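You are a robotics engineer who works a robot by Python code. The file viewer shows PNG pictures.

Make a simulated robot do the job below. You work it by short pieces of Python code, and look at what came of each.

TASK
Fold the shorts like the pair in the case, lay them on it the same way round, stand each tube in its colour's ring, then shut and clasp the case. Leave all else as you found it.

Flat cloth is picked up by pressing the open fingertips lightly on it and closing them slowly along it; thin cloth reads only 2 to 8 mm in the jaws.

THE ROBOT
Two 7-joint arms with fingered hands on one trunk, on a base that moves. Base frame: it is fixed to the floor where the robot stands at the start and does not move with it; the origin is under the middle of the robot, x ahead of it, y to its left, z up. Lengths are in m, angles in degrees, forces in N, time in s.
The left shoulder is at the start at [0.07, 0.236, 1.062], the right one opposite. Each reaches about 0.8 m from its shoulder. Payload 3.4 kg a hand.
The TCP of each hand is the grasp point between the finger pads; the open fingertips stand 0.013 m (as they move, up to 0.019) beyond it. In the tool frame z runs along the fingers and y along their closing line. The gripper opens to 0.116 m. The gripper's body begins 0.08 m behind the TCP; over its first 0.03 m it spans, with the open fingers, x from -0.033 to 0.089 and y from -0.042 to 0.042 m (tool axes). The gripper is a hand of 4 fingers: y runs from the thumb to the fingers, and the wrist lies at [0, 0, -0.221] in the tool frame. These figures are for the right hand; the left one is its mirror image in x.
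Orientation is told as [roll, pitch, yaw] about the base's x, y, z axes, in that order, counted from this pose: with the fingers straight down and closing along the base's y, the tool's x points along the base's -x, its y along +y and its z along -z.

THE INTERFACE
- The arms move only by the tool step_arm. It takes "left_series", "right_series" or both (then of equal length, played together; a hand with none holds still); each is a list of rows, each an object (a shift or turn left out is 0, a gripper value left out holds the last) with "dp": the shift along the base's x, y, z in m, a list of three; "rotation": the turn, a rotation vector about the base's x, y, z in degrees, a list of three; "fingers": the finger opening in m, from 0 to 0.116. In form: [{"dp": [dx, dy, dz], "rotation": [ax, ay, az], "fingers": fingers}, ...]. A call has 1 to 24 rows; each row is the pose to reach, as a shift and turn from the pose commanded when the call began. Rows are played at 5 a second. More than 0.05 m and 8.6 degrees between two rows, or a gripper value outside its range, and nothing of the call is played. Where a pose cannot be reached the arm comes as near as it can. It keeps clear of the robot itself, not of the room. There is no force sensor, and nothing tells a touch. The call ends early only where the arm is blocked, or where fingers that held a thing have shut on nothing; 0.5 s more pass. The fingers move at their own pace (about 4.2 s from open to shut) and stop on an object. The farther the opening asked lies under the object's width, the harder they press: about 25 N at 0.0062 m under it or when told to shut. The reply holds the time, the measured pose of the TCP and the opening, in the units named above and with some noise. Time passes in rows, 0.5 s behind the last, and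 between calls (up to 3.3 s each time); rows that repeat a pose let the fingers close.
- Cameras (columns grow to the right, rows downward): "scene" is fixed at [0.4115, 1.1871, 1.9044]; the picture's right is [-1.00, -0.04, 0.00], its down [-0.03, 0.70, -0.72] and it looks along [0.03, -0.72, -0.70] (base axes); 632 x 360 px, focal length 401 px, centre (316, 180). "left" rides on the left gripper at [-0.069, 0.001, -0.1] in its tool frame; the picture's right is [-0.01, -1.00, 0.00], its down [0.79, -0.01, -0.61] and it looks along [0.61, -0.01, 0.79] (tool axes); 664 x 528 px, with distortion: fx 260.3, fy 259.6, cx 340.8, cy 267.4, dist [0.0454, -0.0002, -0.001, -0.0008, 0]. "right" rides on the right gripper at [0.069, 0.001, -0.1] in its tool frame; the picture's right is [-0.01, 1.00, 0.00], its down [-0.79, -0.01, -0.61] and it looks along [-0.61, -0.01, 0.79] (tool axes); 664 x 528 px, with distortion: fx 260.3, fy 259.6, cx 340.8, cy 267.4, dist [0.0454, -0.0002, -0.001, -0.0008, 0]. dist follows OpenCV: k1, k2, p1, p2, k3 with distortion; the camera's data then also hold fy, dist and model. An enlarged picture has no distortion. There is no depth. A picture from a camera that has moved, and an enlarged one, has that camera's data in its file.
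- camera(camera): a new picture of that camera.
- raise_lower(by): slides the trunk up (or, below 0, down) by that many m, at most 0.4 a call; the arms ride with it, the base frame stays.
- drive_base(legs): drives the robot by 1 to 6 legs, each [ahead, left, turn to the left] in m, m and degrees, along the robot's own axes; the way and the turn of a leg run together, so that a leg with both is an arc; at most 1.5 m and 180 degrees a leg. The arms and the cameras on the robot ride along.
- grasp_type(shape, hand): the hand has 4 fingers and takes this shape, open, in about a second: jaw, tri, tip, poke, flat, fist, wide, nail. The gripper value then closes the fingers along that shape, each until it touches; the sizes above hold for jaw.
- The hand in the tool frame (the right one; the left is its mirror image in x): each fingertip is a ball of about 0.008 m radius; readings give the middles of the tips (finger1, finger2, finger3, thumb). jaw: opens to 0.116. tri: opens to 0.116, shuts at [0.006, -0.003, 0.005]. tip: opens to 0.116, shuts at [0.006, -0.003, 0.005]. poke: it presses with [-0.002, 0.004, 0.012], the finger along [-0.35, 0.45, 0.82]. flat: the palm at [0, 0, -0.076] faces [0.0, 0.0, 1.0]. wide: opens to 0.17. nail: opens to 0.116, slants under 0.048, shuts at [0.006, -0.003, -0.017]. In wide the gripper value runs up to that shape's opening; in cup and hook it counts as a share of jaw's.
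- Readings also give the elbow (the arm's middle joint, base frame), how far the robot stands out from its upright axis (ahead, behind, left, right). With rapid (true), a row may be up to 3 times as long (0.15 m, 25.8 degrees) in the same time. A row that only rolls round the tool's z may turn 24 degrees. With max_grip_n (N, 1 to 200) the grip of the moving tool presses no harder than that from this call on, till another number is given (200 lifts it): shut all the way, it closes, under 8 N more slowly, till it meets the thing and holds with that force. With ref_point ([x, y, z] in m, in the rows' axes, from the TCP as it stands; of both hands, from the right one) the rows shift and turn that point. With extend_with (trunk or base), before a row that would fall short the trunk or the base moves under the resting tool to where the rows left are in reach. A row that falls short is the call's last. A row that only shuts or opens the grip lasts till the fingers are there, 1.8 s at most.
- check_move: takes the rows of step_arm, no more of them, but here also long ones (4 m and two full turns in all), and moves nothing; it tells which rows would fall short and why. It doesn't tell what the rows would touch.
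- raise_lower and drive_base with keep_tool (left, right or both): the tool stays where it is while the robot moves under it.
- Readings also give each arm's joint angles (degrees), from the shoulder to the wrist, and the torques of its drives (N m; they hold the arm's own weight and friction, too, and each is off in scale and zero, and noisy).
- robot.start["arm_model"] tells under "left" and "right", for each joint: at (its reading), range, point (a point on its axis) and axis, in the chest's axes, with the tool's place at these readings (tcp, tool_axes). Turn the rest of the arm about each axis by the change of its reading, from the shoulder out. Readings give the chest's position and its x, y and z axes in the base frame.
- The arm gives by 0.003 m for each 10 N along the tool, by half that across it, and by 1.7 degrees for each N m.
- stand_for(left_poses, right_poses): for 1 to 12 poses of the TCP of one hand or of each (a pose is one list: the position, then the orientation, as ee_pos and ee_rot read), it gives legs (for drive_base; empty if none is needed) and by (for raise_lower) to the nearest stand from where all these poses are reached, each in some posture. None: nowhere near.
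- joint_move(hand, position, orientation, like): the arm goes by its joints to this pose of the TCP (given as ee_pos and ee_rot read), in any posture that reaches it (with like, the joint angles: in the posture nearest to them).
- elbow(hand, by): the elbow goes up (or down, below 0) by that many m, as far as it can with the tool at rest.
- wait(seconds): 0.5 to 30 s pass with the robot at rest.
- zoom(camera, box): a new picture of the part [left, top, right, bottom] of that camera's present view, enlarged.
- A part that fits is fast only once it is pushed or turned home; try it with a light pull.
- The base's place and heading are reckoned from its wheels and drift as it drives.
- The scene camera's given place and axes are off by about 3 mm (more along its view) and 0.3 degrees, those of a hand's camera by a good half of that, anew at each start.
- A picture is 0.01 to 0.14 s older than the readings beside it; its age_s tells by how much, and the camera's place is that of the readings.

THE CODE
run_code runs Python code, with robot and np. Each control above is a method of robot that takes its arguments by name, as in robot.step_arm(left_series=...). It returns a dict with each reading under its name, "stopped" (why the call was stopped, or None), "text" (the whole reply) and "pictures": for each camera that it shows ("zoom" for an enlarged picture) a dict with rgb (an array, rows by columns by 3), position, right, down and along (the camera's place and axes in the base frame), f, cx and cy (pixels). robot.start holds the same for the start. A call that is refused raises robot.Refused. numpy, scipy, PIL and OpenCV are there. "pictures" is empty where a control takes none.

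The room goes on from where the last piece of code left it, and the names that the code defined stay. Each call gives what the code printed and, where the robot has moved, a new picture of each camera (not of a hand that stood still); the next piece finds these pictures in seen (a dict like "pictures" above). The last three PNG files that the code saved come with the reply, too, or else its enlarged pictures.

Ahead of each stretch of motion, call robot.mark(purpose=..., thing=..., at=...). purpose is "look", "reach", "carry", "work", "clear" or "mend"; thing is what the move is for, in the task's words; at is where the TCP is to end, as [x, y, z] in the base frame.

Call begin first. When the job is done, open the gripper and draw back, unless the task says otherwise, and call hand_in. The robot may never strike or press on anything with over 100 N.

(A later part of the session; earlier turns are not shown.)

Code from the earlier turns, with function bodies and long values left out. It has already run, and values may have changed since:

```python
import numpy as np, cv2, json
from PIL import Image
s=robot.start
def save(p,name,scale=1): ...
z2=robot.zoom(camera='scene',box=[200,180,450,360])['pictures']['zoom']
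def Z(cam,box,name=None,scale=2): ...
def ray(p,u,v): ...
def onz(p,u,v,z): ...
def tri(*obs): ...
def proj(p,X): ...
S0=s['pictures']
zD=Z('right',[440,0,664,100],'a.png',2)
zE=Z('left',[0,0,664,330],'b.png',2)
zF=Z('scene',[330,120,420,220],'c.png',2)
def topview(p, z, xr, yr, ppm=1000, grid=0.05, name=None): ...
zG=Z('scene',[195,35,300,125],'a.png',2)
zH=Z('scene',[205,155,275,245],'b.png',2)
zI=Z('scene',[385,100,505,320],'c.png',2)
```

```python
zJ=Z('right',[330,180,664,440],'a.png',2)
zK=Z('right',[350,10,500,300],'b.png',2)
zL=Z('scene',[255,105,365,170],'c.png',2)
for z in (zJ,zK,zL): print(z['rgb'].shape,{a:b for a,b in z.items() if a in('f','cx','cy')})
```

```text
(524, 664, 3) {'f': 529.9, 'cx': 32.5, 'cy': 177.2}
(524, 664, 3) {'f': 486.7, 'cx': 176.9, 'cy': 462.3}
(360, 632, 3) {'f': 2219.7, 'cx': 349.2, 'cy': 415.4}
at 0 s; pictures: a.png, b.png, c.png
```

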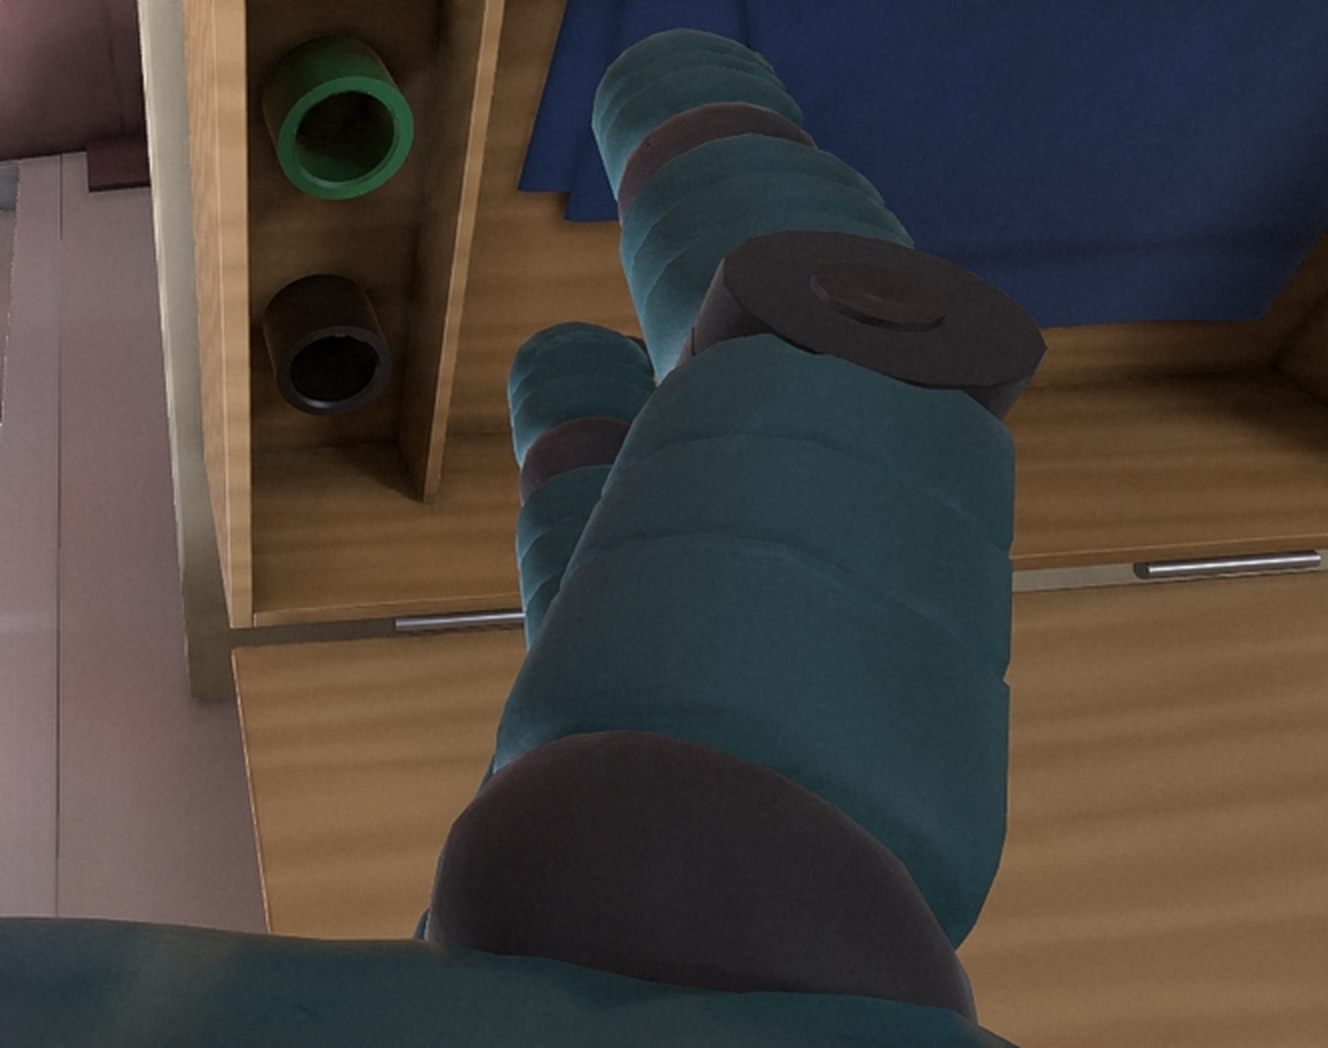

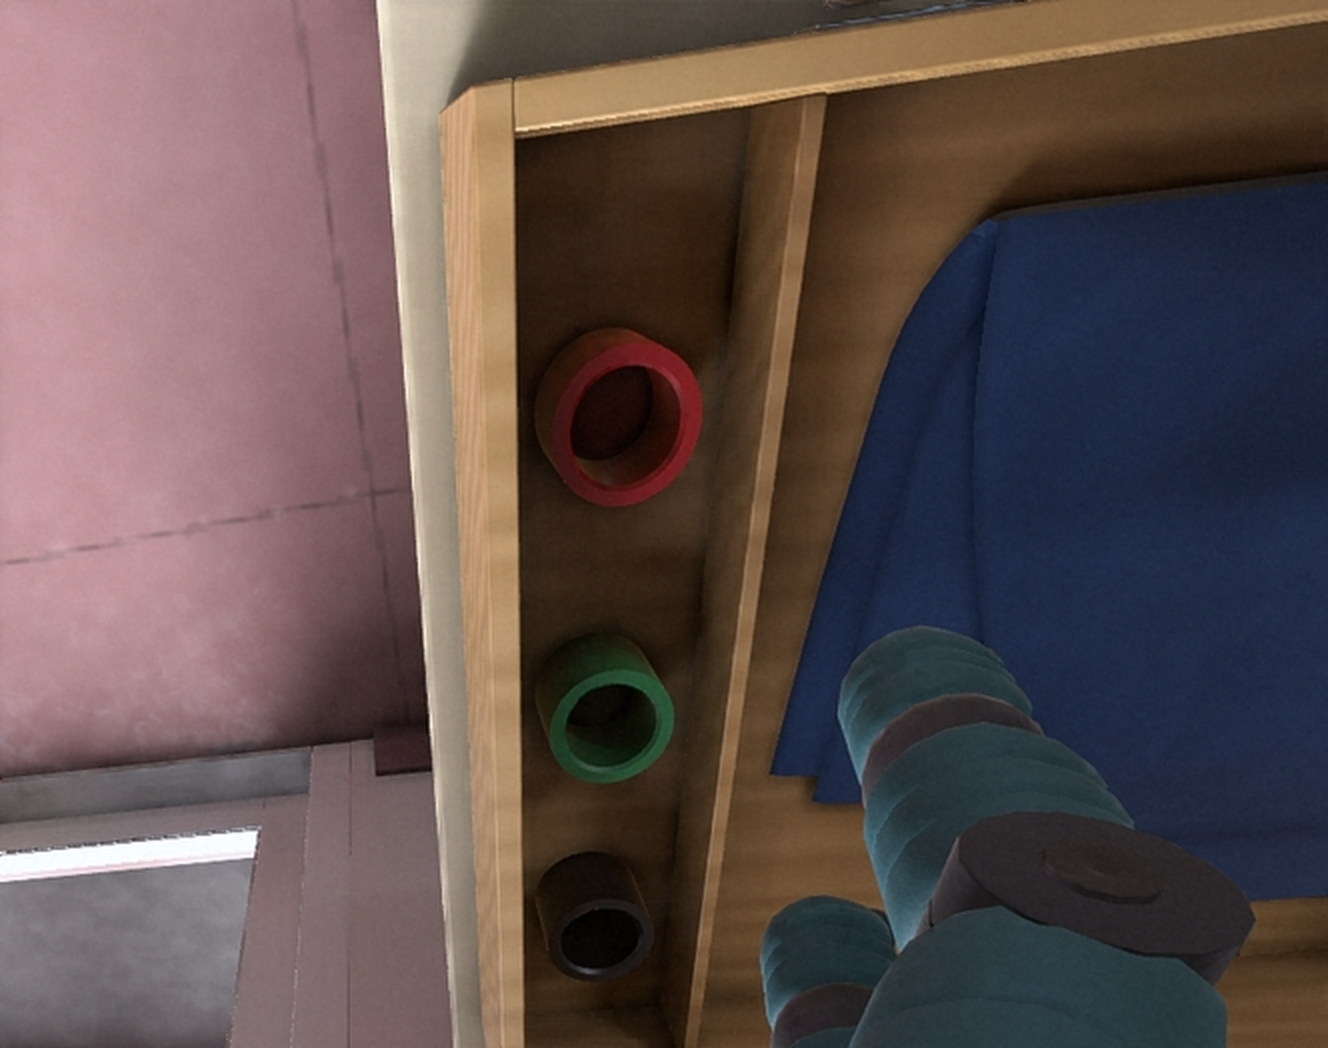

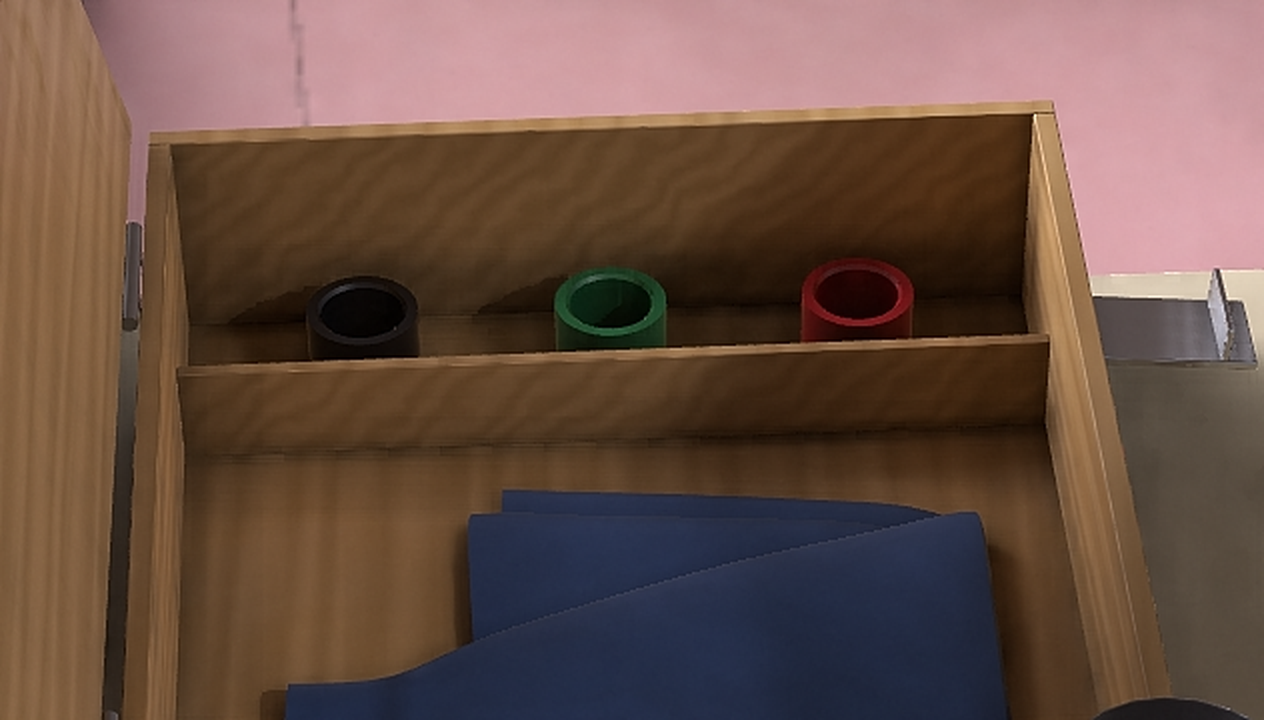

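```python
def h(p,u,v,s=2): return (p,(u+.5)/s-.5,(v+.5)/s-.5)
print('case FR top',tri(h(zL,1053,101),h(zK,472,85)))
print('case BR top',tri(h(zL,150,132),h(zJ,231,628)))
print('red',tri(h(zL,858,292),h(zK,627,424)))
print('green',tri(h(zL,611,300),h(zK,611,725)),tri(h(zL,611,300),h(zJ,346,137)))
print('black',tri(h(zL,363,310),h(zK,601,939)),tri(h(zL,363,310),h(zJ,333,371)))
print('div front',tri(h(zL,1047,343),h(zK,826,95)))
print('div back',tri(h(zL,178,376),h(zJ,436,500)))
print('hem1',tri(h(zL,503,491),h(zK,772,774)))
print('hem2',tri(h(zL,470,516),h(zK,813,802)))
print('fold corner',tri(h(zL,965,513),h(zK,997,222)))
print('lid BR',tri(h(zL,131,125),h(zJ,232,650)))
print('hinge R end',tri(h(zL,133,224),h(zJ,396,625)))
print('hinge L start',tri(h(zH,817,117),h(zJ,1142,570)))
print('hinge L end',tri(h(zH,813,205),h(zJ,1320,558)))
print('floor BR corner',tri(h(zL,188,325),h(zJ,250,450)))
print('waist L model',onz(*h(zJ,1263,318),0.785), 'inner BL floor',onz(*h(zJ,1275,365),0.77))
print('case BL bottom',onz(*h(zH,835,451),0.76),'FL bottom',onz(*h(zE,1213,400),0.76))
print('black tube',onz(*h(zH,630,633),0.76),'green',onz(*h(zH,704,233),0.76))
for z in (0.84,0.85,0.855,0.86,0.87): print(z,onz(*h(zH,606,517),z),onz(*h(zH,816,294),z))
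```

```text
case FR top (array([ 0.3262, -0.3107,  0.8613]), [0.0006, 0.0006])
case BR top (array([ 0.6872, -0.2732,  0.8618]), [0.0011, 0.0011])
red (array([ 0.402 , -0.2539,  0.8057]), [0.0004, 0.0004])
green (array([ 0.5013, -0.244 ,  0.806 ]), [0.0009, 0.0009]) (array([ 0.5012, -0.2437,  0.8062]), [0.0009, 0.0009])
black (array([ 0.6007, -0.2334,  0.8058]), [0.0011, 0.0011]) (array([ 0.6009, -0.2337,  0.8057]), [0.0008, 0.0008])
div front (array([ 0.3267, -0.2172,  0.8107]), [0.0002, 0.0002])
div back (array([ 0.6683, -0.1814,  0.8106]), [0.0017, 0.0017])
hem1 (array([ 0.5406, -0.164 ,  0.7713]), [0.0007, 0.0007])
hem2 (array([ 0.5522, -0.1449,  0.7743]), [0.0006, 0.0006])
fold corner (array([ 0.3561, -0.1479,  0.7798]), [0.0024, 0.0024])
lid BR (array([ 0.6947, -0.2724,  0.866 ]), [0.0006, 0.0006])
hinge R end (array([ 0.6849, -0.2085,  0.8635]), [0.0019, 0.0019])
hinge L start (array([0.6563, 0.0695, 0.8611]), [0.0013, 0.0013])
hinge L end (array([0.6495, 0.1306, 0.862 ]), [0.0017, 0.0017])
floor BR corner (array([ 0.6743, -0.256 ,  0.7756]), [0.0043, 0.0043])
waist L model [0.5921 0.1403 0.785 ] inner BL floor [0.6279 0.1828 0.77  ]
case BL bottom [0.6419 0.1913 0.76  ] FL bottom [0.282  0.1564 0.76  ]
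black tube [0.7199 0.3028 0.76  ] green [0.727  0.0481 0.76  ]
0.84 [0.7197 0.3023 0.84  ] [0.6469 0.1655 0.84  ]
0.85 [0.7168 0.3106 0.85  ] [0.6447 0.1751 0.85  ]
0.855 [0.7154 0.3148 0.855 ] [0.6436 0.1799 0.855 ]
0.86 [0.7139 0.319  0.86  ] [0.6425 0.1847 0.86  ]
0.87 [0.711  0.3273 0.87  ] [0.6403 0.1943 0.87  ]
at 0 s; pictures: none, as the robot has not moved
```

```python
from scipy.spatial.transform import Rotation as Rot
TH=np.radians(5.8)
RT=np.array([[np.cos(TH),-np.sin(TH),0],[np.sin(TH),np.cos(TH),0],[0,0,1]])
def T(p): return RT.T@np.array(p,float)      # base -> table frame
def B(p): return RT@np.array(p,float)        # table -> base
def onplane(p,u,v,n,c):
    o,d=ray(p,u,v);n=np.array(n,float);return o+d*(c-o@n)/(d@n)
print('skirting',T(onz(*h(zE,30,678),0)),T(onz(*h(zE,190,815),0)))
for y in (0.08,0.11,0.14):
    print(y,'chest bottom front',onplane(*h(zF,915,400),[0,1,0],y),'chest front',onplane(*h(zF,835,240),[0,1,0],y),'col foot front',onplane(*h(zI,580,560),[0,1,0],y),'col foot back',onplane(*h(zI,657,565),[0,1,0],y))
vax=RT[:,1]
print('lid top L',T(onplane(*h(zG,412,615),vax,0.127)),'lid top R',T(onplane(*h(zG,520,47),vax,-0.341)),'lid bot L',T(onplane(*h(zH,799,298),vax,0.127)))
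print('lid outer top L',T(onplane(*h(zG,391,620),vax,0.127)))
for vv in (-0.08,-0.07,-0.06): print('tab',T(onplane(*h(zG,436,290),vax,vv)),T(onplane(*h(zG,455,336),vax,vv)))
print('wall skirting behind table', T(onz(*h(zG,728,215),0)),T(onz(*h(zG,1190,203),0)))
print('table corners',T(onz(*h(zF,657,65),0.76)),T(onz(*h(zJ,192,697),0.76)))
zM=Z('left',[0,280,260,528],'a.png',1.5)
zN=Z('left',[480,200,664,450],'b.png',1.5)
zO=Z('scene',[380,40,632,360],'c.png',2)
```

```text
skirting [-0.6582  2.4118  0.    ] [-1.4518  2.4412  0.    ]
0.08 chest bottom front [0.0834 0.08   0.8619] chest front [0.1414 0.08   0.9698] col foot front [-0.0666  0.08    0.2252] col foot back [-0.1817  0.08    0.2187]
0.11 chest bottom front [0.0923 0.11   0.8901] chest front [0.1487 0.11   0.9951] col foot front [-0.0536  0.11    0.2707] col foot back [-0.1656  0.11    0.2643]
0.14 chest bottom front [0.1012 0.14   0.9184] chest front [0.156  0.14   1.0205] col foot front [-0.0407  0.14    0.3162] col foot back [-0.1495  0.14    0.31  ]
lid top L [0.7524 0.127  1.2165] lid top R [ 0.7514 -0.341   1.2181] lid bot L [0.6647 0.127  0.8663]
lid outer top L [0.7604 0.127  1.2147]
tab [ 0.7616 -0.08    1.2356] [ 0.7572 -0.08    1.2141]
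tab [ 0.7597 -0.07    1.241 ] [ 0.7553 -0.07    1.2198]
tab [ 0.7578 -0.06    1.2465] [ 0.7534 -0.06    1.2255]
wall skirting behind table [ 0.8539 -2.4935  0.    ] [ 0.2895 -2.4883  0.    ]
table corners [ 0.1411 -0.3569  0.76  ] [ 0.8462 -0.3541  0.76  ]
at 0 s; pictures: a.png, b.png, c.png
```

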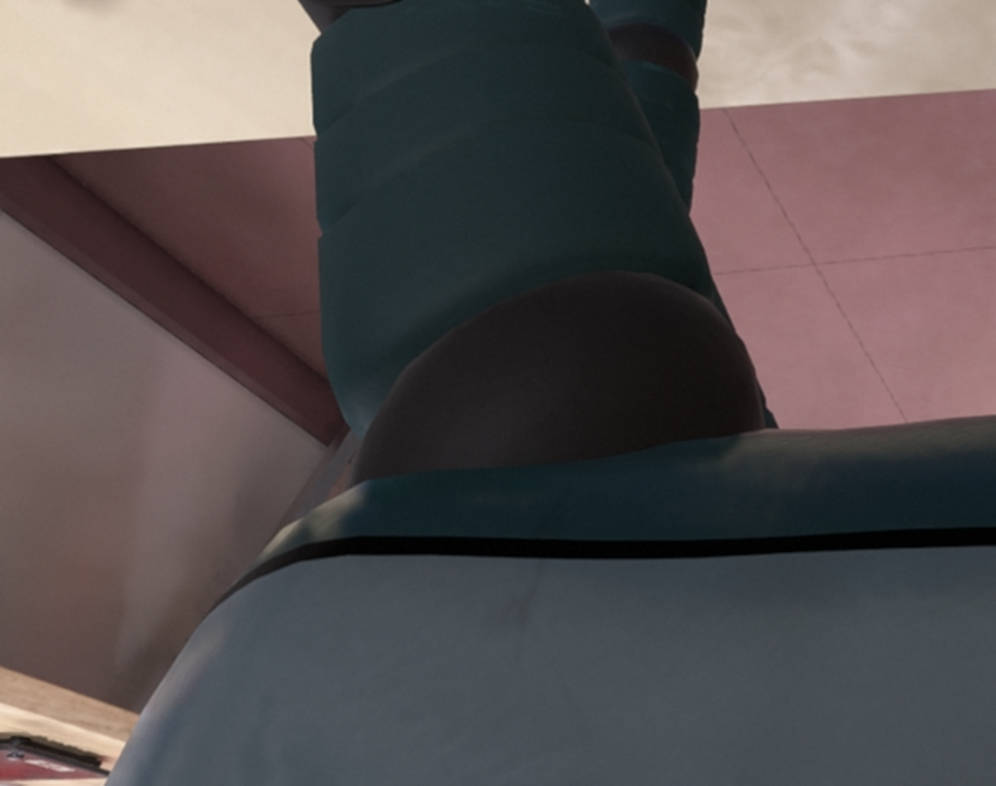

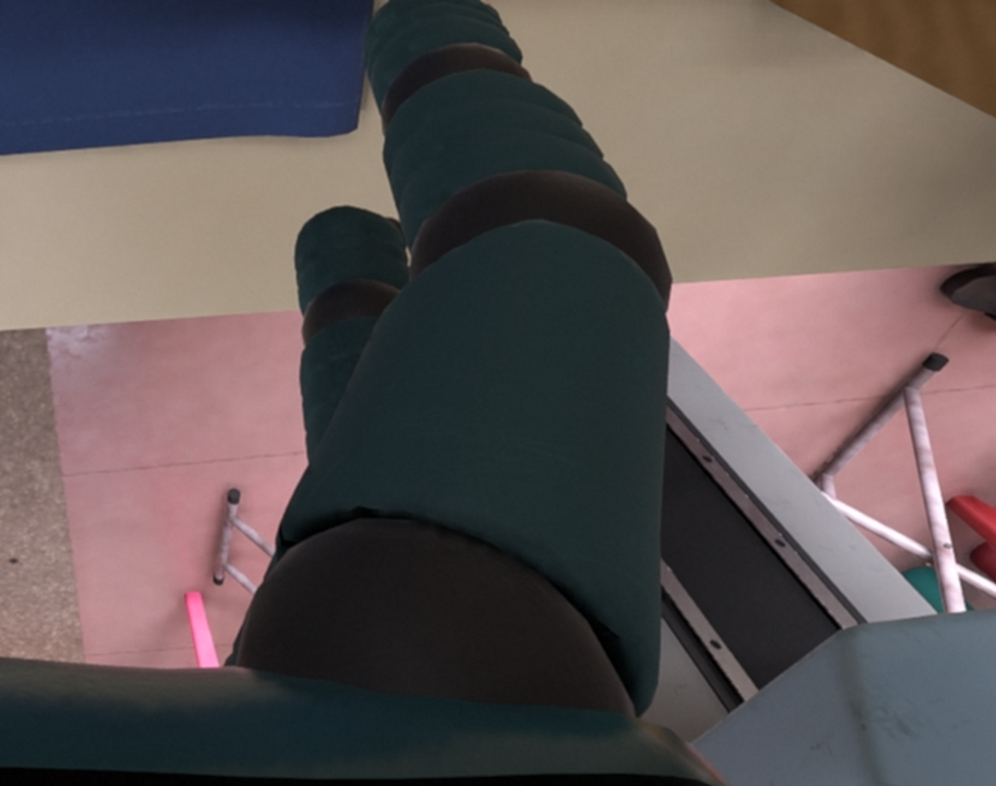

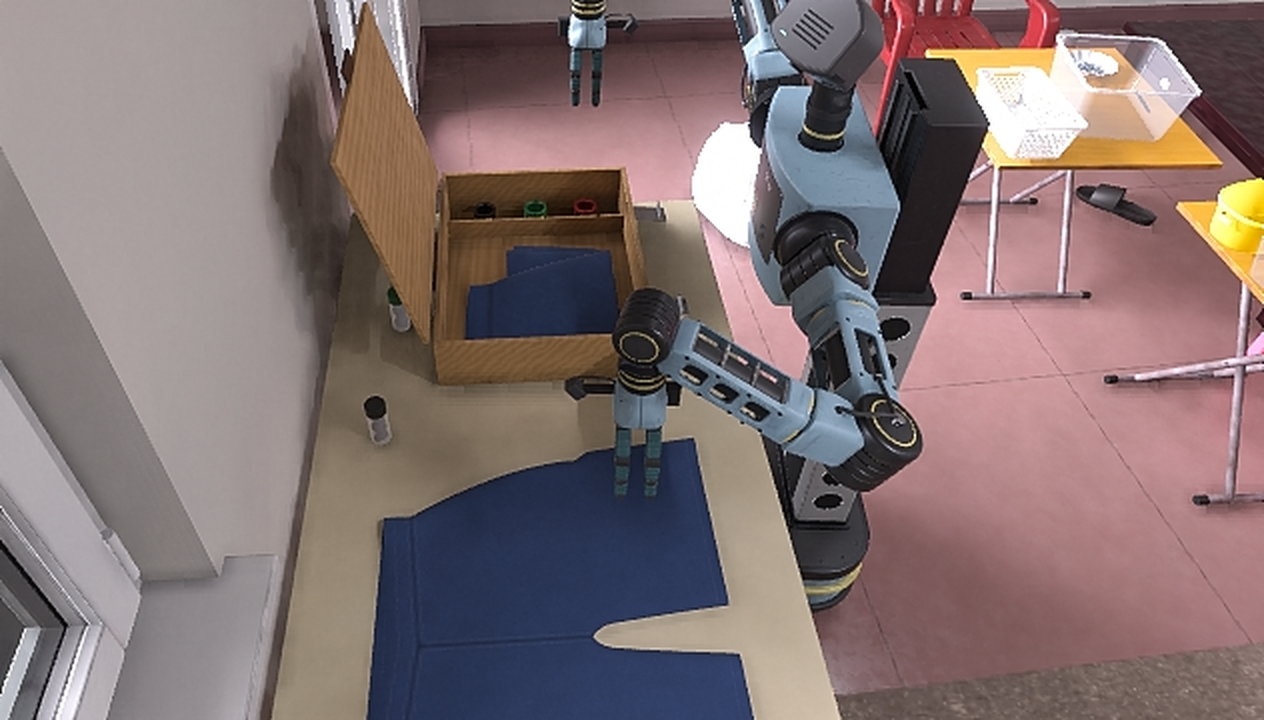

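```python
from scipy.optimize import least_squares
AM=s['arm_model']
R0=np.diag([-1.,1.,-1.])
def Rrpy(r): return Rot.from_euler('xyz',r,degrees=True).as_matrix()@R0
def rpy(R): return Rot.from_matrix(R@R0.T).as_euler('xyz',degrees=True)
def rx(a): return Rot.from_euler('x',a,degrees=True).as_matrix()
def ry(a): return Rot.from_euler('y',a,degrees=True).as_matrix()
def rz(a): return Rot.from_euler('z',a,degrees=True).as_matrix()
def rod(a,t):
    K=np.array([[0,-a[2],a[1]],[a[2],0,-a[0]],[-a[1],a[0],0]]);return np.eye(3)+np.sin(t)*K+(1-np.cos(t))*K@K
_AM={k:(np.array(m['at']),np.array(m['point']),np.array([np.array(a)/np.linalg.norm(a) for a in m['axis']]),np.array(m['tcp']),np.array(m['tool_axes']).T,np.array(m['range'])) for k,m in AM.items()}
def fk(hand,q):
    at,P,A,tcp,Rt,rg=_AM[hand];R=np.eye(3);t=np.zeros(3);pts=[]
    for i in range(7):
        pts.append(R@P[i]+t)
        Ri=rod(A[i],np.radians(q[i]-at[i]));t=R@(P[i]-Ri@P[i])+t;R=R@Ri
    return R@tcp+t,R@Rt,np.array(pts)
def ik(hand,p,R,q0,w=2e-4):
    rg=_AM[hand][5]
    def f(q):
        pp,RR,_=fk(hand,q)
        return np.r_[pp-p,0.2*Rot.from_matrix(RR@R.T).as_rotvec(),w*np.radians(q-q0)]
    r=least_squares(f,np.clip(q0,rg[:,0]+1.1,rg[:,1]-1.1),bounds=(rg[:,0]+1,rg[:,1]-1),x_scale=50,max_nfev=60)
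    return r.x,np.linalg.norm(r.fun[:6])
def tochest(stand,pT,RTool):
    u,v,hd,zc=stand
    Rs=rz(hd);return Rs.T@(np.array(pT)-[u,v,zc]),Rs.T@RTool
qL0=np.array(s['left_joint angles']);qR0=np.array(s['right_joint angles'])
def ev(stand,hand,pT,Rt,q0):
    p,R=tochest(stand,pT,Rt);q,e=ik(hand,p,R,q0);pts=fk(hand,q)[2]
    return q,e,pts,p
for zc in (1.1,1.2):
  for st,far,near,roll in [((0.03,0.72,25,zc),(0.67,0.79,0.775),(0.29,0.885,0.775),0),((0.03,0.15,25,zc),(0.67,0.39,0.785),(0.29,0.29,0.785),0),((0.03,0.10,25,zc),(0.67,0.39,0.785),(0.29,0.29,0.785),35)]:
    for hand,p,q0 in (('right',far,qR0),('left',near,qL0)):
        q,e,pts,pc=ev(st,hand,p,rx(roll)@R0,q0)
        print(st,hand,'err %.4f'%e,q.round(0),'tcp',pc.round(2),'elbow',pts[3].round(2),'wrist',pts[5].round(2))
```

```text
(0.03, 0.72, 25, 1.1) right err 0.0734 [-65. 146.  37.  86. 116. -43. -30.] tcp [ 0.61 -0.21 -0.33] elbow [ 0.29 -0.38  0.08] wrist [ 0.52 -0.25 -0.08]
(0.03, 0.72, 25, 1.1) left err 0.0569 [-65. 146.  49. 135. -95.  47. -20.] tcp [ 0.31  0.04 -0.33] elbow [0.29 0.37 0.08] wrist [ 0.3   0.12 -0.08]
(0.03, 0.15, 25, 1.1) right err 0.1731 [-65. 146.  46.  93. 107. -34. -17.] tcp [ 0.68 -0.05 -0.32] elbow [ 0.29 -0.37  0.08] wrist [ 0.5  -0.2  -0.05]
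(0.03, 0.15, 25, 1.1) left err 0.0676 [-65. 146.  52. 136. -94.  47. -18.] tcp [ 0.29  0.02 -0.32] elbow [0.29 0.37 0.09] wrist [ 0.29  0.11 -0.07]
(0.03, 0.1, 25, 1.1) right err 0.1648 [-65. 146.  41.  94. 132. -12. -35.] tcp [ 0.7  -0.01 -0.32] elbow [ 0.29 -0.37  0.08] wrist [ 0.5  -0.21 -0.08]
(0.03, 0.1, 25, 1.1) left err 0.1164 [ -65.  146.   54.  140. -103.   71.  -13.] tcp [ 0.32  0.06 -0.32] elbow [0.29 0.37 0.09] wrist [ 0.28  0.1  -0.06]
(0.03, 0.72, 25, 1.2) right err 0.1249 [-65. 146.  26.  93. 113. -26. -26.] tcp [ 0.61 -0.21 -0.42] elbow [ 0.29 -0.38  0.08] wrist [ 0.48 -0.28 -0.14]
(0.03, 0.72, 25, 1.2) left err 0.1104 [ -65.  146.   32.  134. -109.   30.  -17.] tcp [ 0.31  0.04 -0.42] elbow [0.29 0.38 0.08] wrist [ 0.3   0.16 -0.14]
(0.03, 0.15, 25, 1.2) right err 0.2188 [-65. 146.  37.  97. 104. -24. -13.] tcp [ 0.68 -0.05 -0.41] elbow [ 0.29 -0.38  0.08] wrist [ 0.48 -0.22 -0.1 ]
(0.03, 0.15, 25, 1.2) left err 0.1182 [ -65.  146.   35.  135. -108.   31.  -15.] tcp [ 0.29  0.02 -0.41] elbow [0.29 0.37 0.08] wrist [ 0.29  0.15 -0.13]
(0.03, 0.1, 25, 1.2) right err 0.2211 [-65. 146.  34.  98. 131.  -6. -36.] tcp [ 0.7  -0.01 -0.41] elbow [ 0.29 -0.38  0.08] wrist [ 0.47 -0.23 -0.12]
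(0.03, 0.1, 25, 1.2) left err 0.1579 [ -65.  146.   38.  138. -116.   55.  -11.] tcp [ 0.32  0.06 -0.41] elbow [0.29 0.37 0.08] wrist [ 0.28  0.14 -0.12]
at 0 s; pictures: none, as the robot has not moved
```

```python
print(fk('left',qL0)[0],fk('left',np.array([0,0,0,2,0,0,0.]))[2].round(3), fk('right',np.array([0,0,0,2,0,0,0.]))[2].round(3))
rng=np.random.default_rng(0)
def sols(hand,p,R,n=25):
    rg=_AM[hand][5];out=[]
    for i in range(n):
        q,e=ik(hand,p,R,rng.uniform(rg[:,0],rg[:,1])*0.8,w=1e-5)
        if e<1.5e-3: out.append((min((q-rg[:,0]).min(),(rg[:,1]-q).min()),q,fk(hand,q)[2][3]))
    return sorted(out,key=lambda a:-a[0])
for hand,p in (('right',[0.58,-0.2,-0.30]),('left',[0.29,0.04,-0.30]),('left',[0.3306, 0.4597, -0.1005]),('right',[0.4083, -0.337, -0.0292])):
    print(hand,p)
    for m,q,el in sols(hand,np.array(p),R0,40)[:10]: print('  ',round(m),q.round(0),el.round(2))
```

```text
[ 0.3308  0.4599 -0.1004] [[ 0.068  0.169  0.   ]
 [ 0.068  0.236  0.   ]
 [ 0.068  0.236 -0.082]
 [ 0.097  0.236 -0.273]
 [ 0.072  0.236 -0.371]
 [ 0.08   0.236 -0.578]
 [ 0.082  0.236 -0.632]] [[ 0.068 -0.17   0.   ]
 [ 0.068 -0.236  0.   ]
 [ 0.068 -0.236 -0.082]
 [ 0.097 -0.236 -0.273]
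 [ 0.072 -0.236 -0.371]
 [ 0.08  -0.236 -0.578]
 [ 0.082 -0.236 -0.633]]
right [0.58, -0.2, -0.3]
   36 [  87.   30. -100.   64.  -88.   79.  125.] [ 0.32 -0.35 -0.02]
   33 [  94.   28. -114.   64.  -76.   72.  124.] [ 0.32 -0.34  0.01]
   32 [ 81.  30. -90.  64.  85. -83. -55.] [ 0.32 -0.35 -0.04]
   29 [  77.   30.  -82.   64. -101.   86.  124.] [ 0.31 -0.35 -0.05]
   25 [  72.   29.  -74.   64. -107.   90.  123.] [ 0.31 -0.34 -0.07]
   25 [ 72.  29. -73.  64.  72. -90. -57.] [ 0.31 -0.34 -0.07]
   22 [  69.   28.  -67.   64. -112.   93.  122.] [ 0.31 -0.34 -0.08]
   22 [ 68.  28. -67.  64.  67. -93. -58.] [ 0.31 -0.34 -0.08]
   21 [  66.   27.  -63.   64. -116.   94.  122.] [ 0.31 -0.34 -0.09]
   18 [  64.   25.  -58.   64. -120.   97.  120.] [ 0.31 -0.33 -0.1 ]
left [0.29, 0.04, -0.3]
   16 [ 123.    9. -131.  128.  -80.   45.   12.] [0.31 0.26 0.13]
   16 [  98.   24. -112.  128.  -96.   71.   13.] [0.33 0.32 0.03]
   16 [  92.   26. -107.  128.  -99.   76.   12.] [ 0.33  0.33 -0.  ]
   16 [  83.   28. -101.  128. -103.   83.   11.] [ 0.32  0.34 -0.03]
   16 [  82.   28.  -99.  128. -104.   84.   11.] [ 0.32  0.34 -0.04]
   16 [  75.   29.  -94.  128. -107.   89.    9.] [ 0.31  0.34 -0.06]
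   16 [  71.   29.  -91.  128. -109.   92.    8.] [ 0.31  0.34 -0.08]
   16 [  69.   29.  -89.  128. -110.   93.    8.] [ 0.31  0.34 -0.09]
   16 [  67.   29.  -87.  128. -111.   96.    7.] [ 0.3   0.34 -0.1 ]
   16 [  64.   29.  -85.  128. -112.   97.    6.] [ 0.3   0.34 -0.11]
left [0.3306, 0.4597, -0.1005]
   22 [ 26. 125. -25. 113. -59.  83. -84.] [0.03 0.47 0.14]
   19 [ 42. 111. -30. 113. -70.  96. -78.] [0.03 0.5  0.08]
   19 [ 42. 111. -30. 113. -70.  96. -78.] [0.03 0.5  0.08]
   19 [ 42. 111. -30. 113. 110. -96. 102.] [0.03 0.5  0.08]
   17 [ 46. 109. -32. 113. -72.  98. -77.] [0.03 0.5  0.07]
   14 [ 156.   -9.  127.  113.   27.   61. -153.] [0.19 0.22 0.24]
   12 [ 56. 105. -39. 113. -75. 103. -76.] [0.04 0.5  0.05]
   12 [  57.  104.  -40.  113.  105. -103.  104.] [0.04 0.51 0.05]
   8 [ 147.  -15.  119.  113.   39.   67. -163.] [0.23 0.19 0.22]
   7 [ 143.  -16.  116.  113. -137.  -69.   15.] [0.24 0.18 0.21]
right [0.4083, -0.337, -0.0292]
   22 [-13. 125.  29. 103. 126. -93. -63.] [ 0.13 -0.45  0.16]
   21 [-13. 124.  29. 103. 126. -94. -63.] [ 0.13 -0.45  0.16]
   21 [-11. 126.  27. 103. -53.  92. 116.] [ 0.13 -0.45  0.16]
   19 [-10. 128.  24. 103. -52.  91. 115.] [ 0.12 -0.45  0.17]
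   18 [-17. 120.  36. 103. 122. -97. -60.] [ 0.14 -0.46  0.14]
   18 [-18. 120.  37. 103. 122. -97. -60.] [ 0.14 -0.46  0.14]
   16 [-21. 118.  41. 103. 120. -99. -59.] [ 0.14 -0.47  0.13]
   12 [ 153.   65. -130.  103.  117. -103.  -57.] [ 0.15 -0.47  0.11]
   10 [ -5. 137.  14. 103. -43.  84. 109.] [ 0.11 -0.42  0.2 ]
   10 [ 146.   67. -122.  103.  -65.  105.  124.] [ 0.15 -0.48  0.1 ]
at 0 s; pictures: none, as the robot has not moved
```

```python
def boxd(P,lo,hi):
    d=np.maximum(np.maximum(lo-P,P-hi),0);return np.linalg.norm(d,axis=-1)
CH_LO=np.array([-0.09,-0.13,-0.18]);CH_HI=np.array([0.148,0.13,0.12])
def seg(a,b,n=8): return a+np.linspace(0,1,n)[:,None]*(b-a)
def armpts(hand,q):
    p,R,pts=fk(hand,q);return np.vstack([seg(pts[3],pts[5]),seg(pts[5],p-R[:,2]*0.08,4)])
QN={'left':np.array([83,28,-101,128,-103,83,11.]),'right':np.array([81,30,-90,64,85,-83,-55.])}
def rep(st,far,near,Rf=R0,Rn=R0,tag=''):
    o=[];A=[]
    for hand,p,R in (('right',far,Rf),('left',near,Rn)):
        q,e,pts,pc=ev(st,hand,p,R,QN[hand]);ap=armpts(hand,q);A.append(ap)
        o.append('%s e%.3f q%s ch%.3f'%(hand[0],e,q.round(0).astype(int).tolist(),boxd(ap,CH_LO,CH_HI).min()))
    print(tag,' | '.join(o),'aa %.2f'%np.linalg.norm(A[0][:,None]-A[1][None],axis=2).min())
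def ride(st1,st2,p):
    a=rz(st1[2]).T@(np.array(p)-[st1[0],st1[1],0]);return rz(st2[2])@a+[st2[0],st2[1],0]
for zc in (1.12,1.18):
    st1=(0.035,0.70,24,zc);st2=(0.06,0.19,38,zc)
    F0=(0.67,0.785,0.776);N0=(0.29,0.885,0.776)
    Fa=(0.665,0.72,0.91);Na=(0.30,0.81,0.94)
    rep(st1,F0,N0,tag='pick');rep(st1,Fa,Na,ry(-15)@R0,tag='lift')
    print('after ride',ride(st1,st2,Fa),ride(st1,st2,Na))
    rep(st2,(0.67,0.42,0.785),(0.29,0.32,0.785),rx(15)@ry(-20)@R0,R0,tag='down')
```

```text
pick r e0.000 q[77, 15, -90, 39, 85, -79, -41] ch0.238 | l e0.000 q[82, 32, -108, 125, -108, 76, -18] ch0.160 aa 0.34
lift r e0.000 q[88, 42, -87, 85, 75, -86, -23] ch0.300 | l e0.000 q[93, 18, -84, 122, -84, 94, -9] ch0.139 aa 0.31
after ride [0.6664 0.3618 0.91  ] [0.2905 0.3608 0.94  ]
down r e0.000 q[71, 36, -86, 79, 57, -64, 0] ch0.283 | l e0.000 q[81, 9, -105, 116, -106, 79, -18] ch0.113 aa 0.28
pick r e0.000 q[71, 4, -90, 18, 85, -72, -51] ch0.206 | l e0.000 q[76, 30, -113, 118, -116, 71, -19] ch0.160 aa 0.30
lift r e0.000 q[83, 42, -90, 84, 71, -79, -22] ch0.299 | l e0.000 q[88, 18, -93, 123, -93, 88, -9] ch0.139 aa 0.31
after ride [0.6664 0.3618 0.91  ] [0.2905 0.3608 0.94  ]
down r e0.000 q[66, 32, -87, 71, 53, -57, 0] ch0.271 | l e0.000 q[76, 7, -112, 110, -112, 74, -19] ch0.113 aa 0.28
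at 0 s; pictures: none, as the robot has not moved
```

```python
ST={'r':s}
def upd(r,show=True):
    ST['r']=r
    if show:
        x,y,hd=r['robot x, y, heading'];b=T([x,y,0])
        print('t=%.1f stopped=%s base(T) %.4f %.4f %.2f chest z %.3f'%(r['clock'],r['stopped'],b[0],b[1],hd-5.8,r['chest position'][2]))
        for k in('left','right'):
            print(' ',k,'T',T(r[k+'_ee_pos']),'rpyT',rpy(RT.T@Rrpy(r[k+'_ee_rot'])).round(1),'w',r[k+'_gripper_width'],'q',np.round(r[k+'_joint angles']).astype(int).tolist())
    return r
def stand():
    x,y,hd=ST['r']['robot x, y, heading'];b=T([x,y,0]);return np.array([b[0],b[1],hd-5.8])
def leg(st1,st2):
    d=rz(st1[2]).T@np.array([st2[0]-st1[0],st2[1]-st1[1],0]);a=st2[2]-st1[2]
    k=1/np.sinc(np.radians(a)/2/np.pi);t=rz(-a/2)@d*k
    return [float(t[0]),float(t[1]),float(a)],d
robot.mark(purpose='reach',thing='shorts',at=B([0.29,0.885,0.9]).tolist())
r=upd(robot.raise_lower(by=0.09))
print(leg(stand(),(0.0,0.35,8)))
r=upd(robot.drive_base(legs=[leg(stand(),(0.0,0.35,8))[0]]))
print(r['text'])
```

```text
t=1.6 stopped=None base(T) -0.0015 0.0009 -5.90 chest z 1.151
  left T [0.3786 0.4246 1.0492] rpyT [ 0.   0.1 -5.8] w 0.1159 q [-56, 81, 81, 113, -84, 115, -74]
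  right T [ 0.3757 -0.3763  1.1207] rpyT [ 0.   0.2 -5.9] w 0.1159 q [-11, 126, 26, 103, 127, -92, -64]
([0.007938268235216673, 0.3499128527669733, 13.899999999999999], array([-0.0344,  0.3474,  0.    ]))
t=3.8 stopped=None base(T) -0.0008 0.3515 8.50 chest z 1.151
  left T [0.2622 0.8594 1.0489] rpyT [-0.2  0.1  8.4] w 0.1159 q [-56, 82, 82, 114, -84, 115, -73]
  right T [0.4554 0.0822 1.1222] rpyT [-0.2  0.1  8.3] w 0.1159 q [-11, 126, 26, 103, 127, -92, -64]
clock: 3.8
left_ee_pos: [0.174, 0.8815, 1.0489]
left_ee_rot: [-0.2, 0.1, 14.2]
left_gripper_width: 0.1159
left_shape: jaw
left_fingertips: [[-0.0187, 0.0663, 0.0054], [0.0183, 0.067, 0.0051], [0.0185, -0.0663, 0.0053], [-0.019, -0.0667, 0.0051]]
left_joint angles: [-55.7, 81.5, 81.5, 113.6, -83.9, 115.3, -73.1]
left_joint torques: [5.71, 7.25, 5.89, 0.14, 0.05, -0.03, 0.11]
left_elbow: [-0.101, 0.861, 1.14]
right_ee_pos: [0.4448, 0.1278, 1.1222]
right_ee_rot: [-0.2, 0.1, 14.1]
right_gripper_width: 0.1159
right_shape: jaw
right_fingertips: [[0.0188, 0.0663, 0.0049], [-0.0185, 0.0662, 0.0051], [-0.0185, -0.0662, 0.005], [0.0187, -0.0656, 0.0056]]
right_joint angles: [-11.2, 125.8, 26.3, 103.2, 126.9, -92.4, -64.0]
right_joint torques: [6.98, 5.75, 5.15, -3.79, -0.12, -0.06, -0.05]
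right_elbow: [0.198, -0.054, 1.313]
trunk travel left (down, up): [-0.657, 0.283]
robot x, y, heading: [-0.0363, 0.3496, 14.3]
stands out: [0.46, 0.26, 0.57, 0.52]
chest position: [-0.0357, 0.3559, 1.1507]
chest axes: [[0.9696, 0.2445, -0.0016], [-0.2445, 0.9696, -0.0043], [0.0005, 0.0046, 1.0]]
at 4 s; pictures: scene, right, left
```

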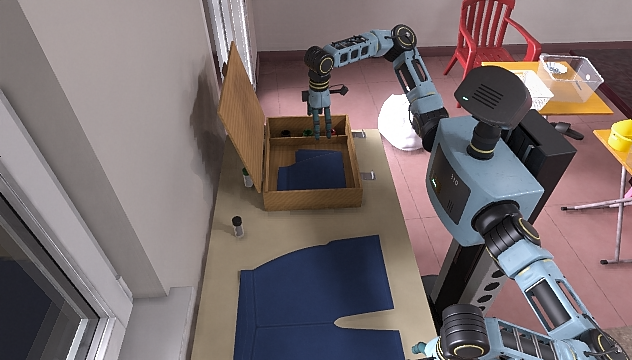

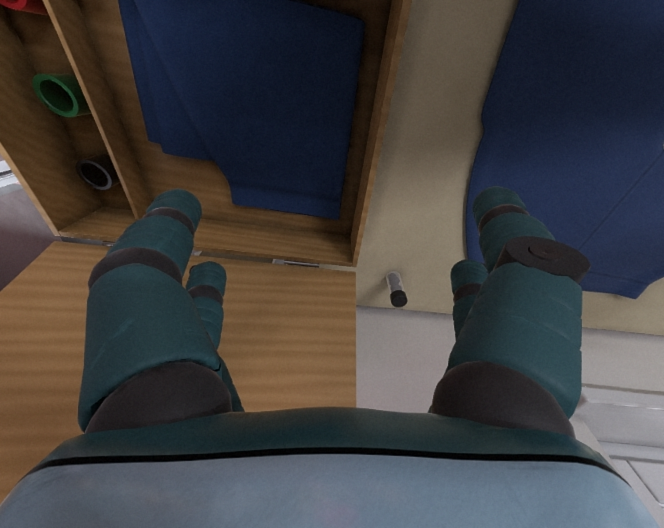

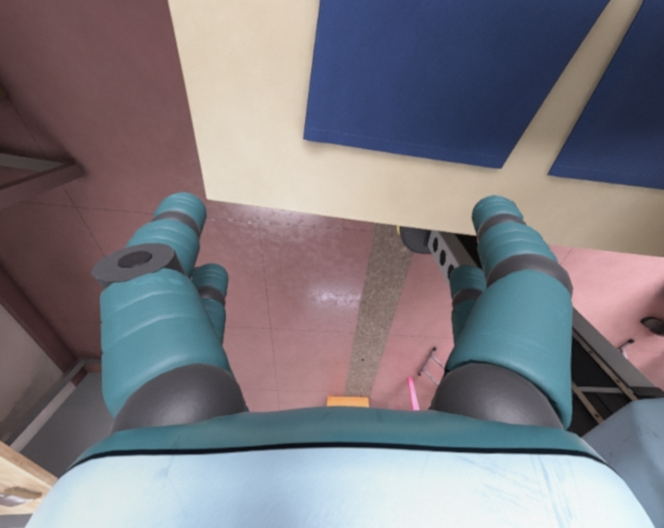

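```python
def camT(p):
    q=dict(p)
    for k in('position','right','down','along'): q[k]=RT.T@np.array(p[k])
    return q
def tv(p,z,ur,vr,name=None,ppm=1000,grid=0.05,gain=1.0):
    q=camT(p)
    if gain!=1: q['rgb']=np.clip(255*(q['rgb']/255.)**(1/gain),0,255).astype(np.uint8)
    return topview(q,z,ur,vr,ppm,grid,name)
S1=dict(seen)
tv(S1['left'],0.762,(0.1,0.5),(0.3,1.2),'a.png',1400)
tv(S1['right'],0.78,(0.28,0.9),(-0.35,0.9),'b.png',1200,gain=1.5)
zP=Z('right',[100,0,400,260],None)
im=np.clip(255*(zP['rgb']/255.)**(1/1.7),0,255).astype(np.uint8);save(im,'c.png',2)
```

```text
at 4 s; pictures: a.png, b.png, c.png
```

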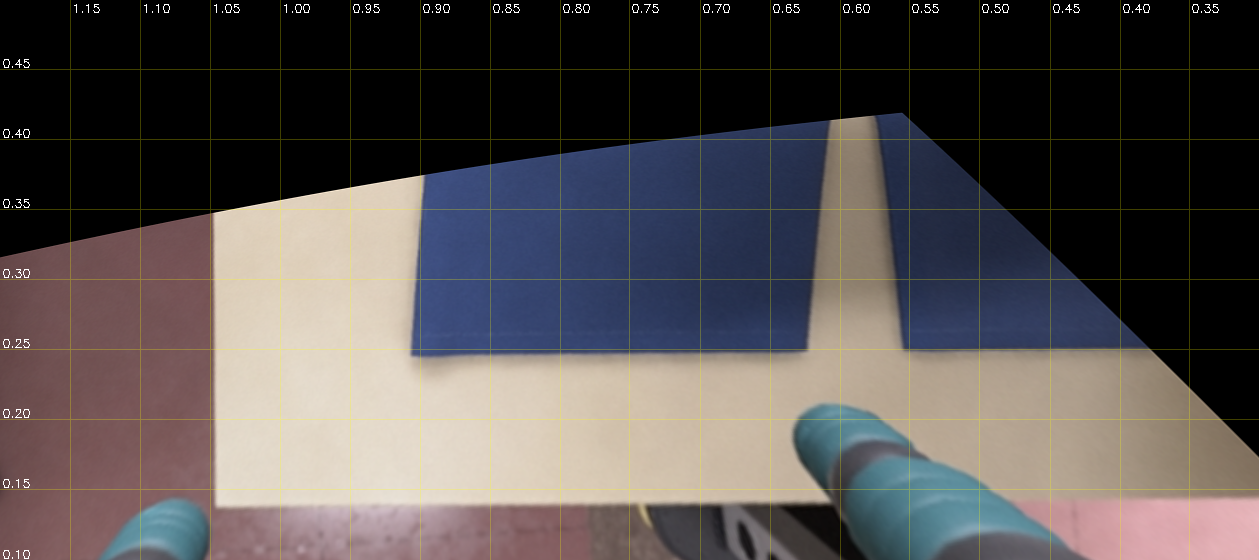

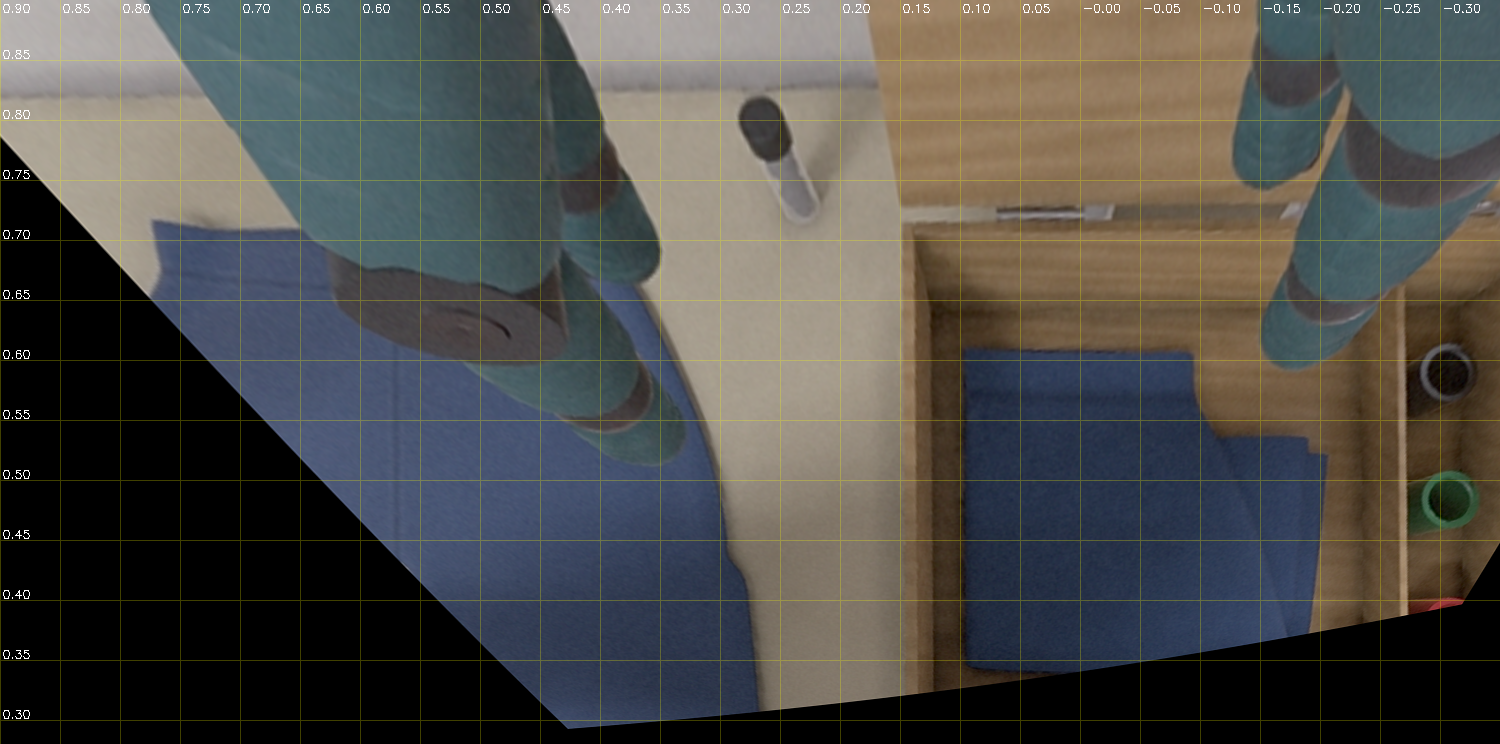

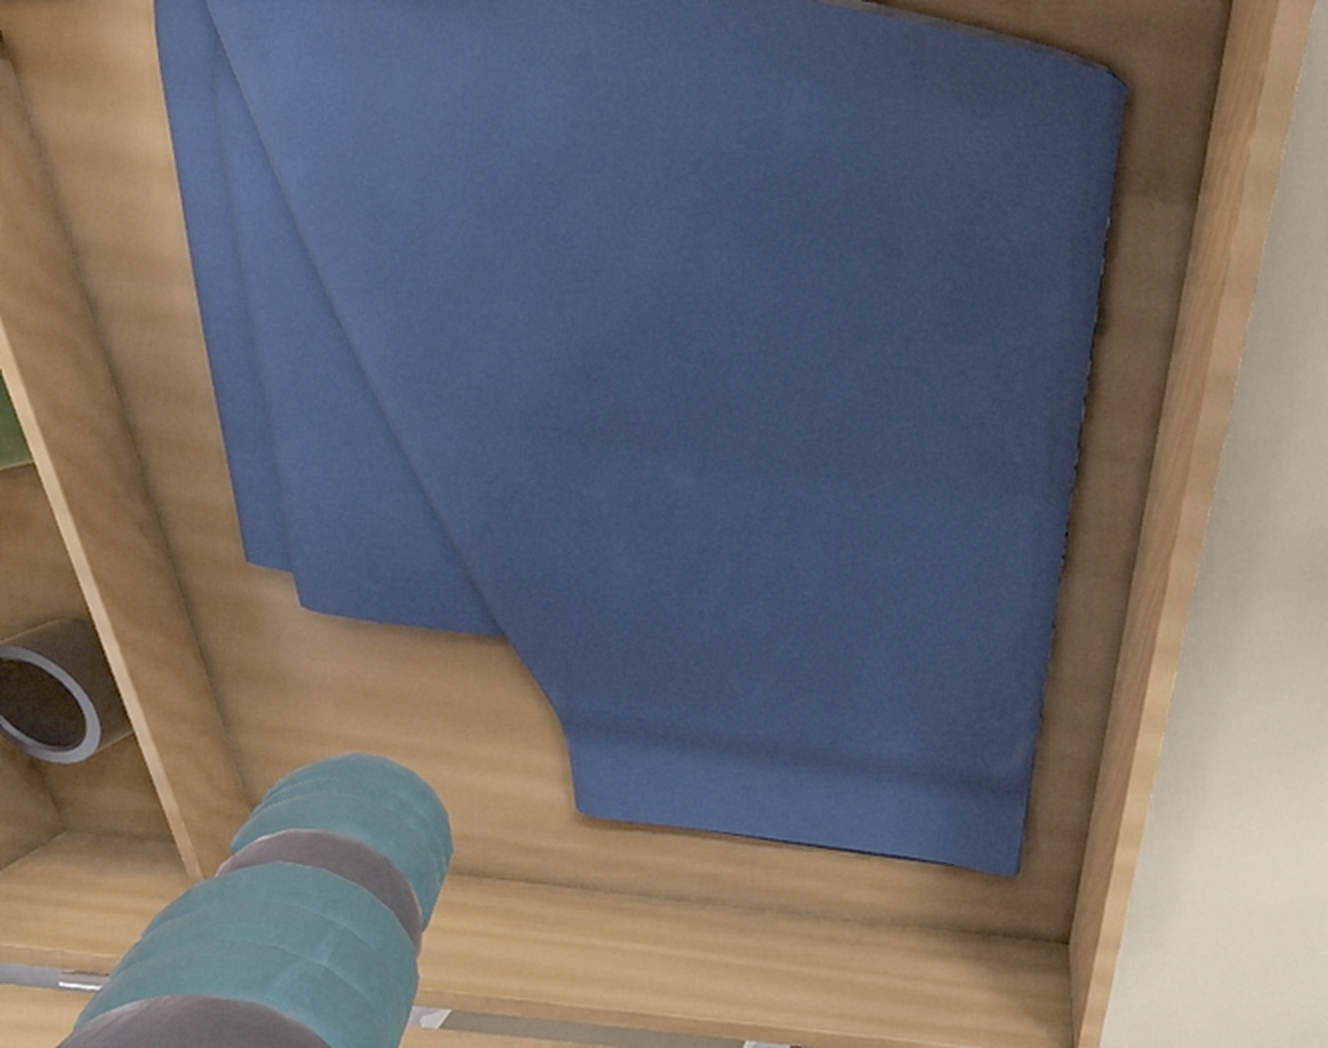

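```python
print([T(onz(*h(zI,*q),0.12)).round(3) for q in [(690,590),(680,530),(660,660),(610,690)]])
zQ=Z('scene',[380,230,520,360],'a.png',2)
zR=Z('left',[370,200,480,290],'b.png',1.5)
zS=Z('scene',[340,115,400,190],'c.png',2)
```

```text
[array([-0.252,  0.084,  0.12 ]), array([-0.27 , -0.025,  0.12 ]), array([-0.17 ,  0.198,  0.12 ]), array([-0.083,  0.241,  0.12 ])]
at 4 s; pictures: a.png, b.png, c.png
```

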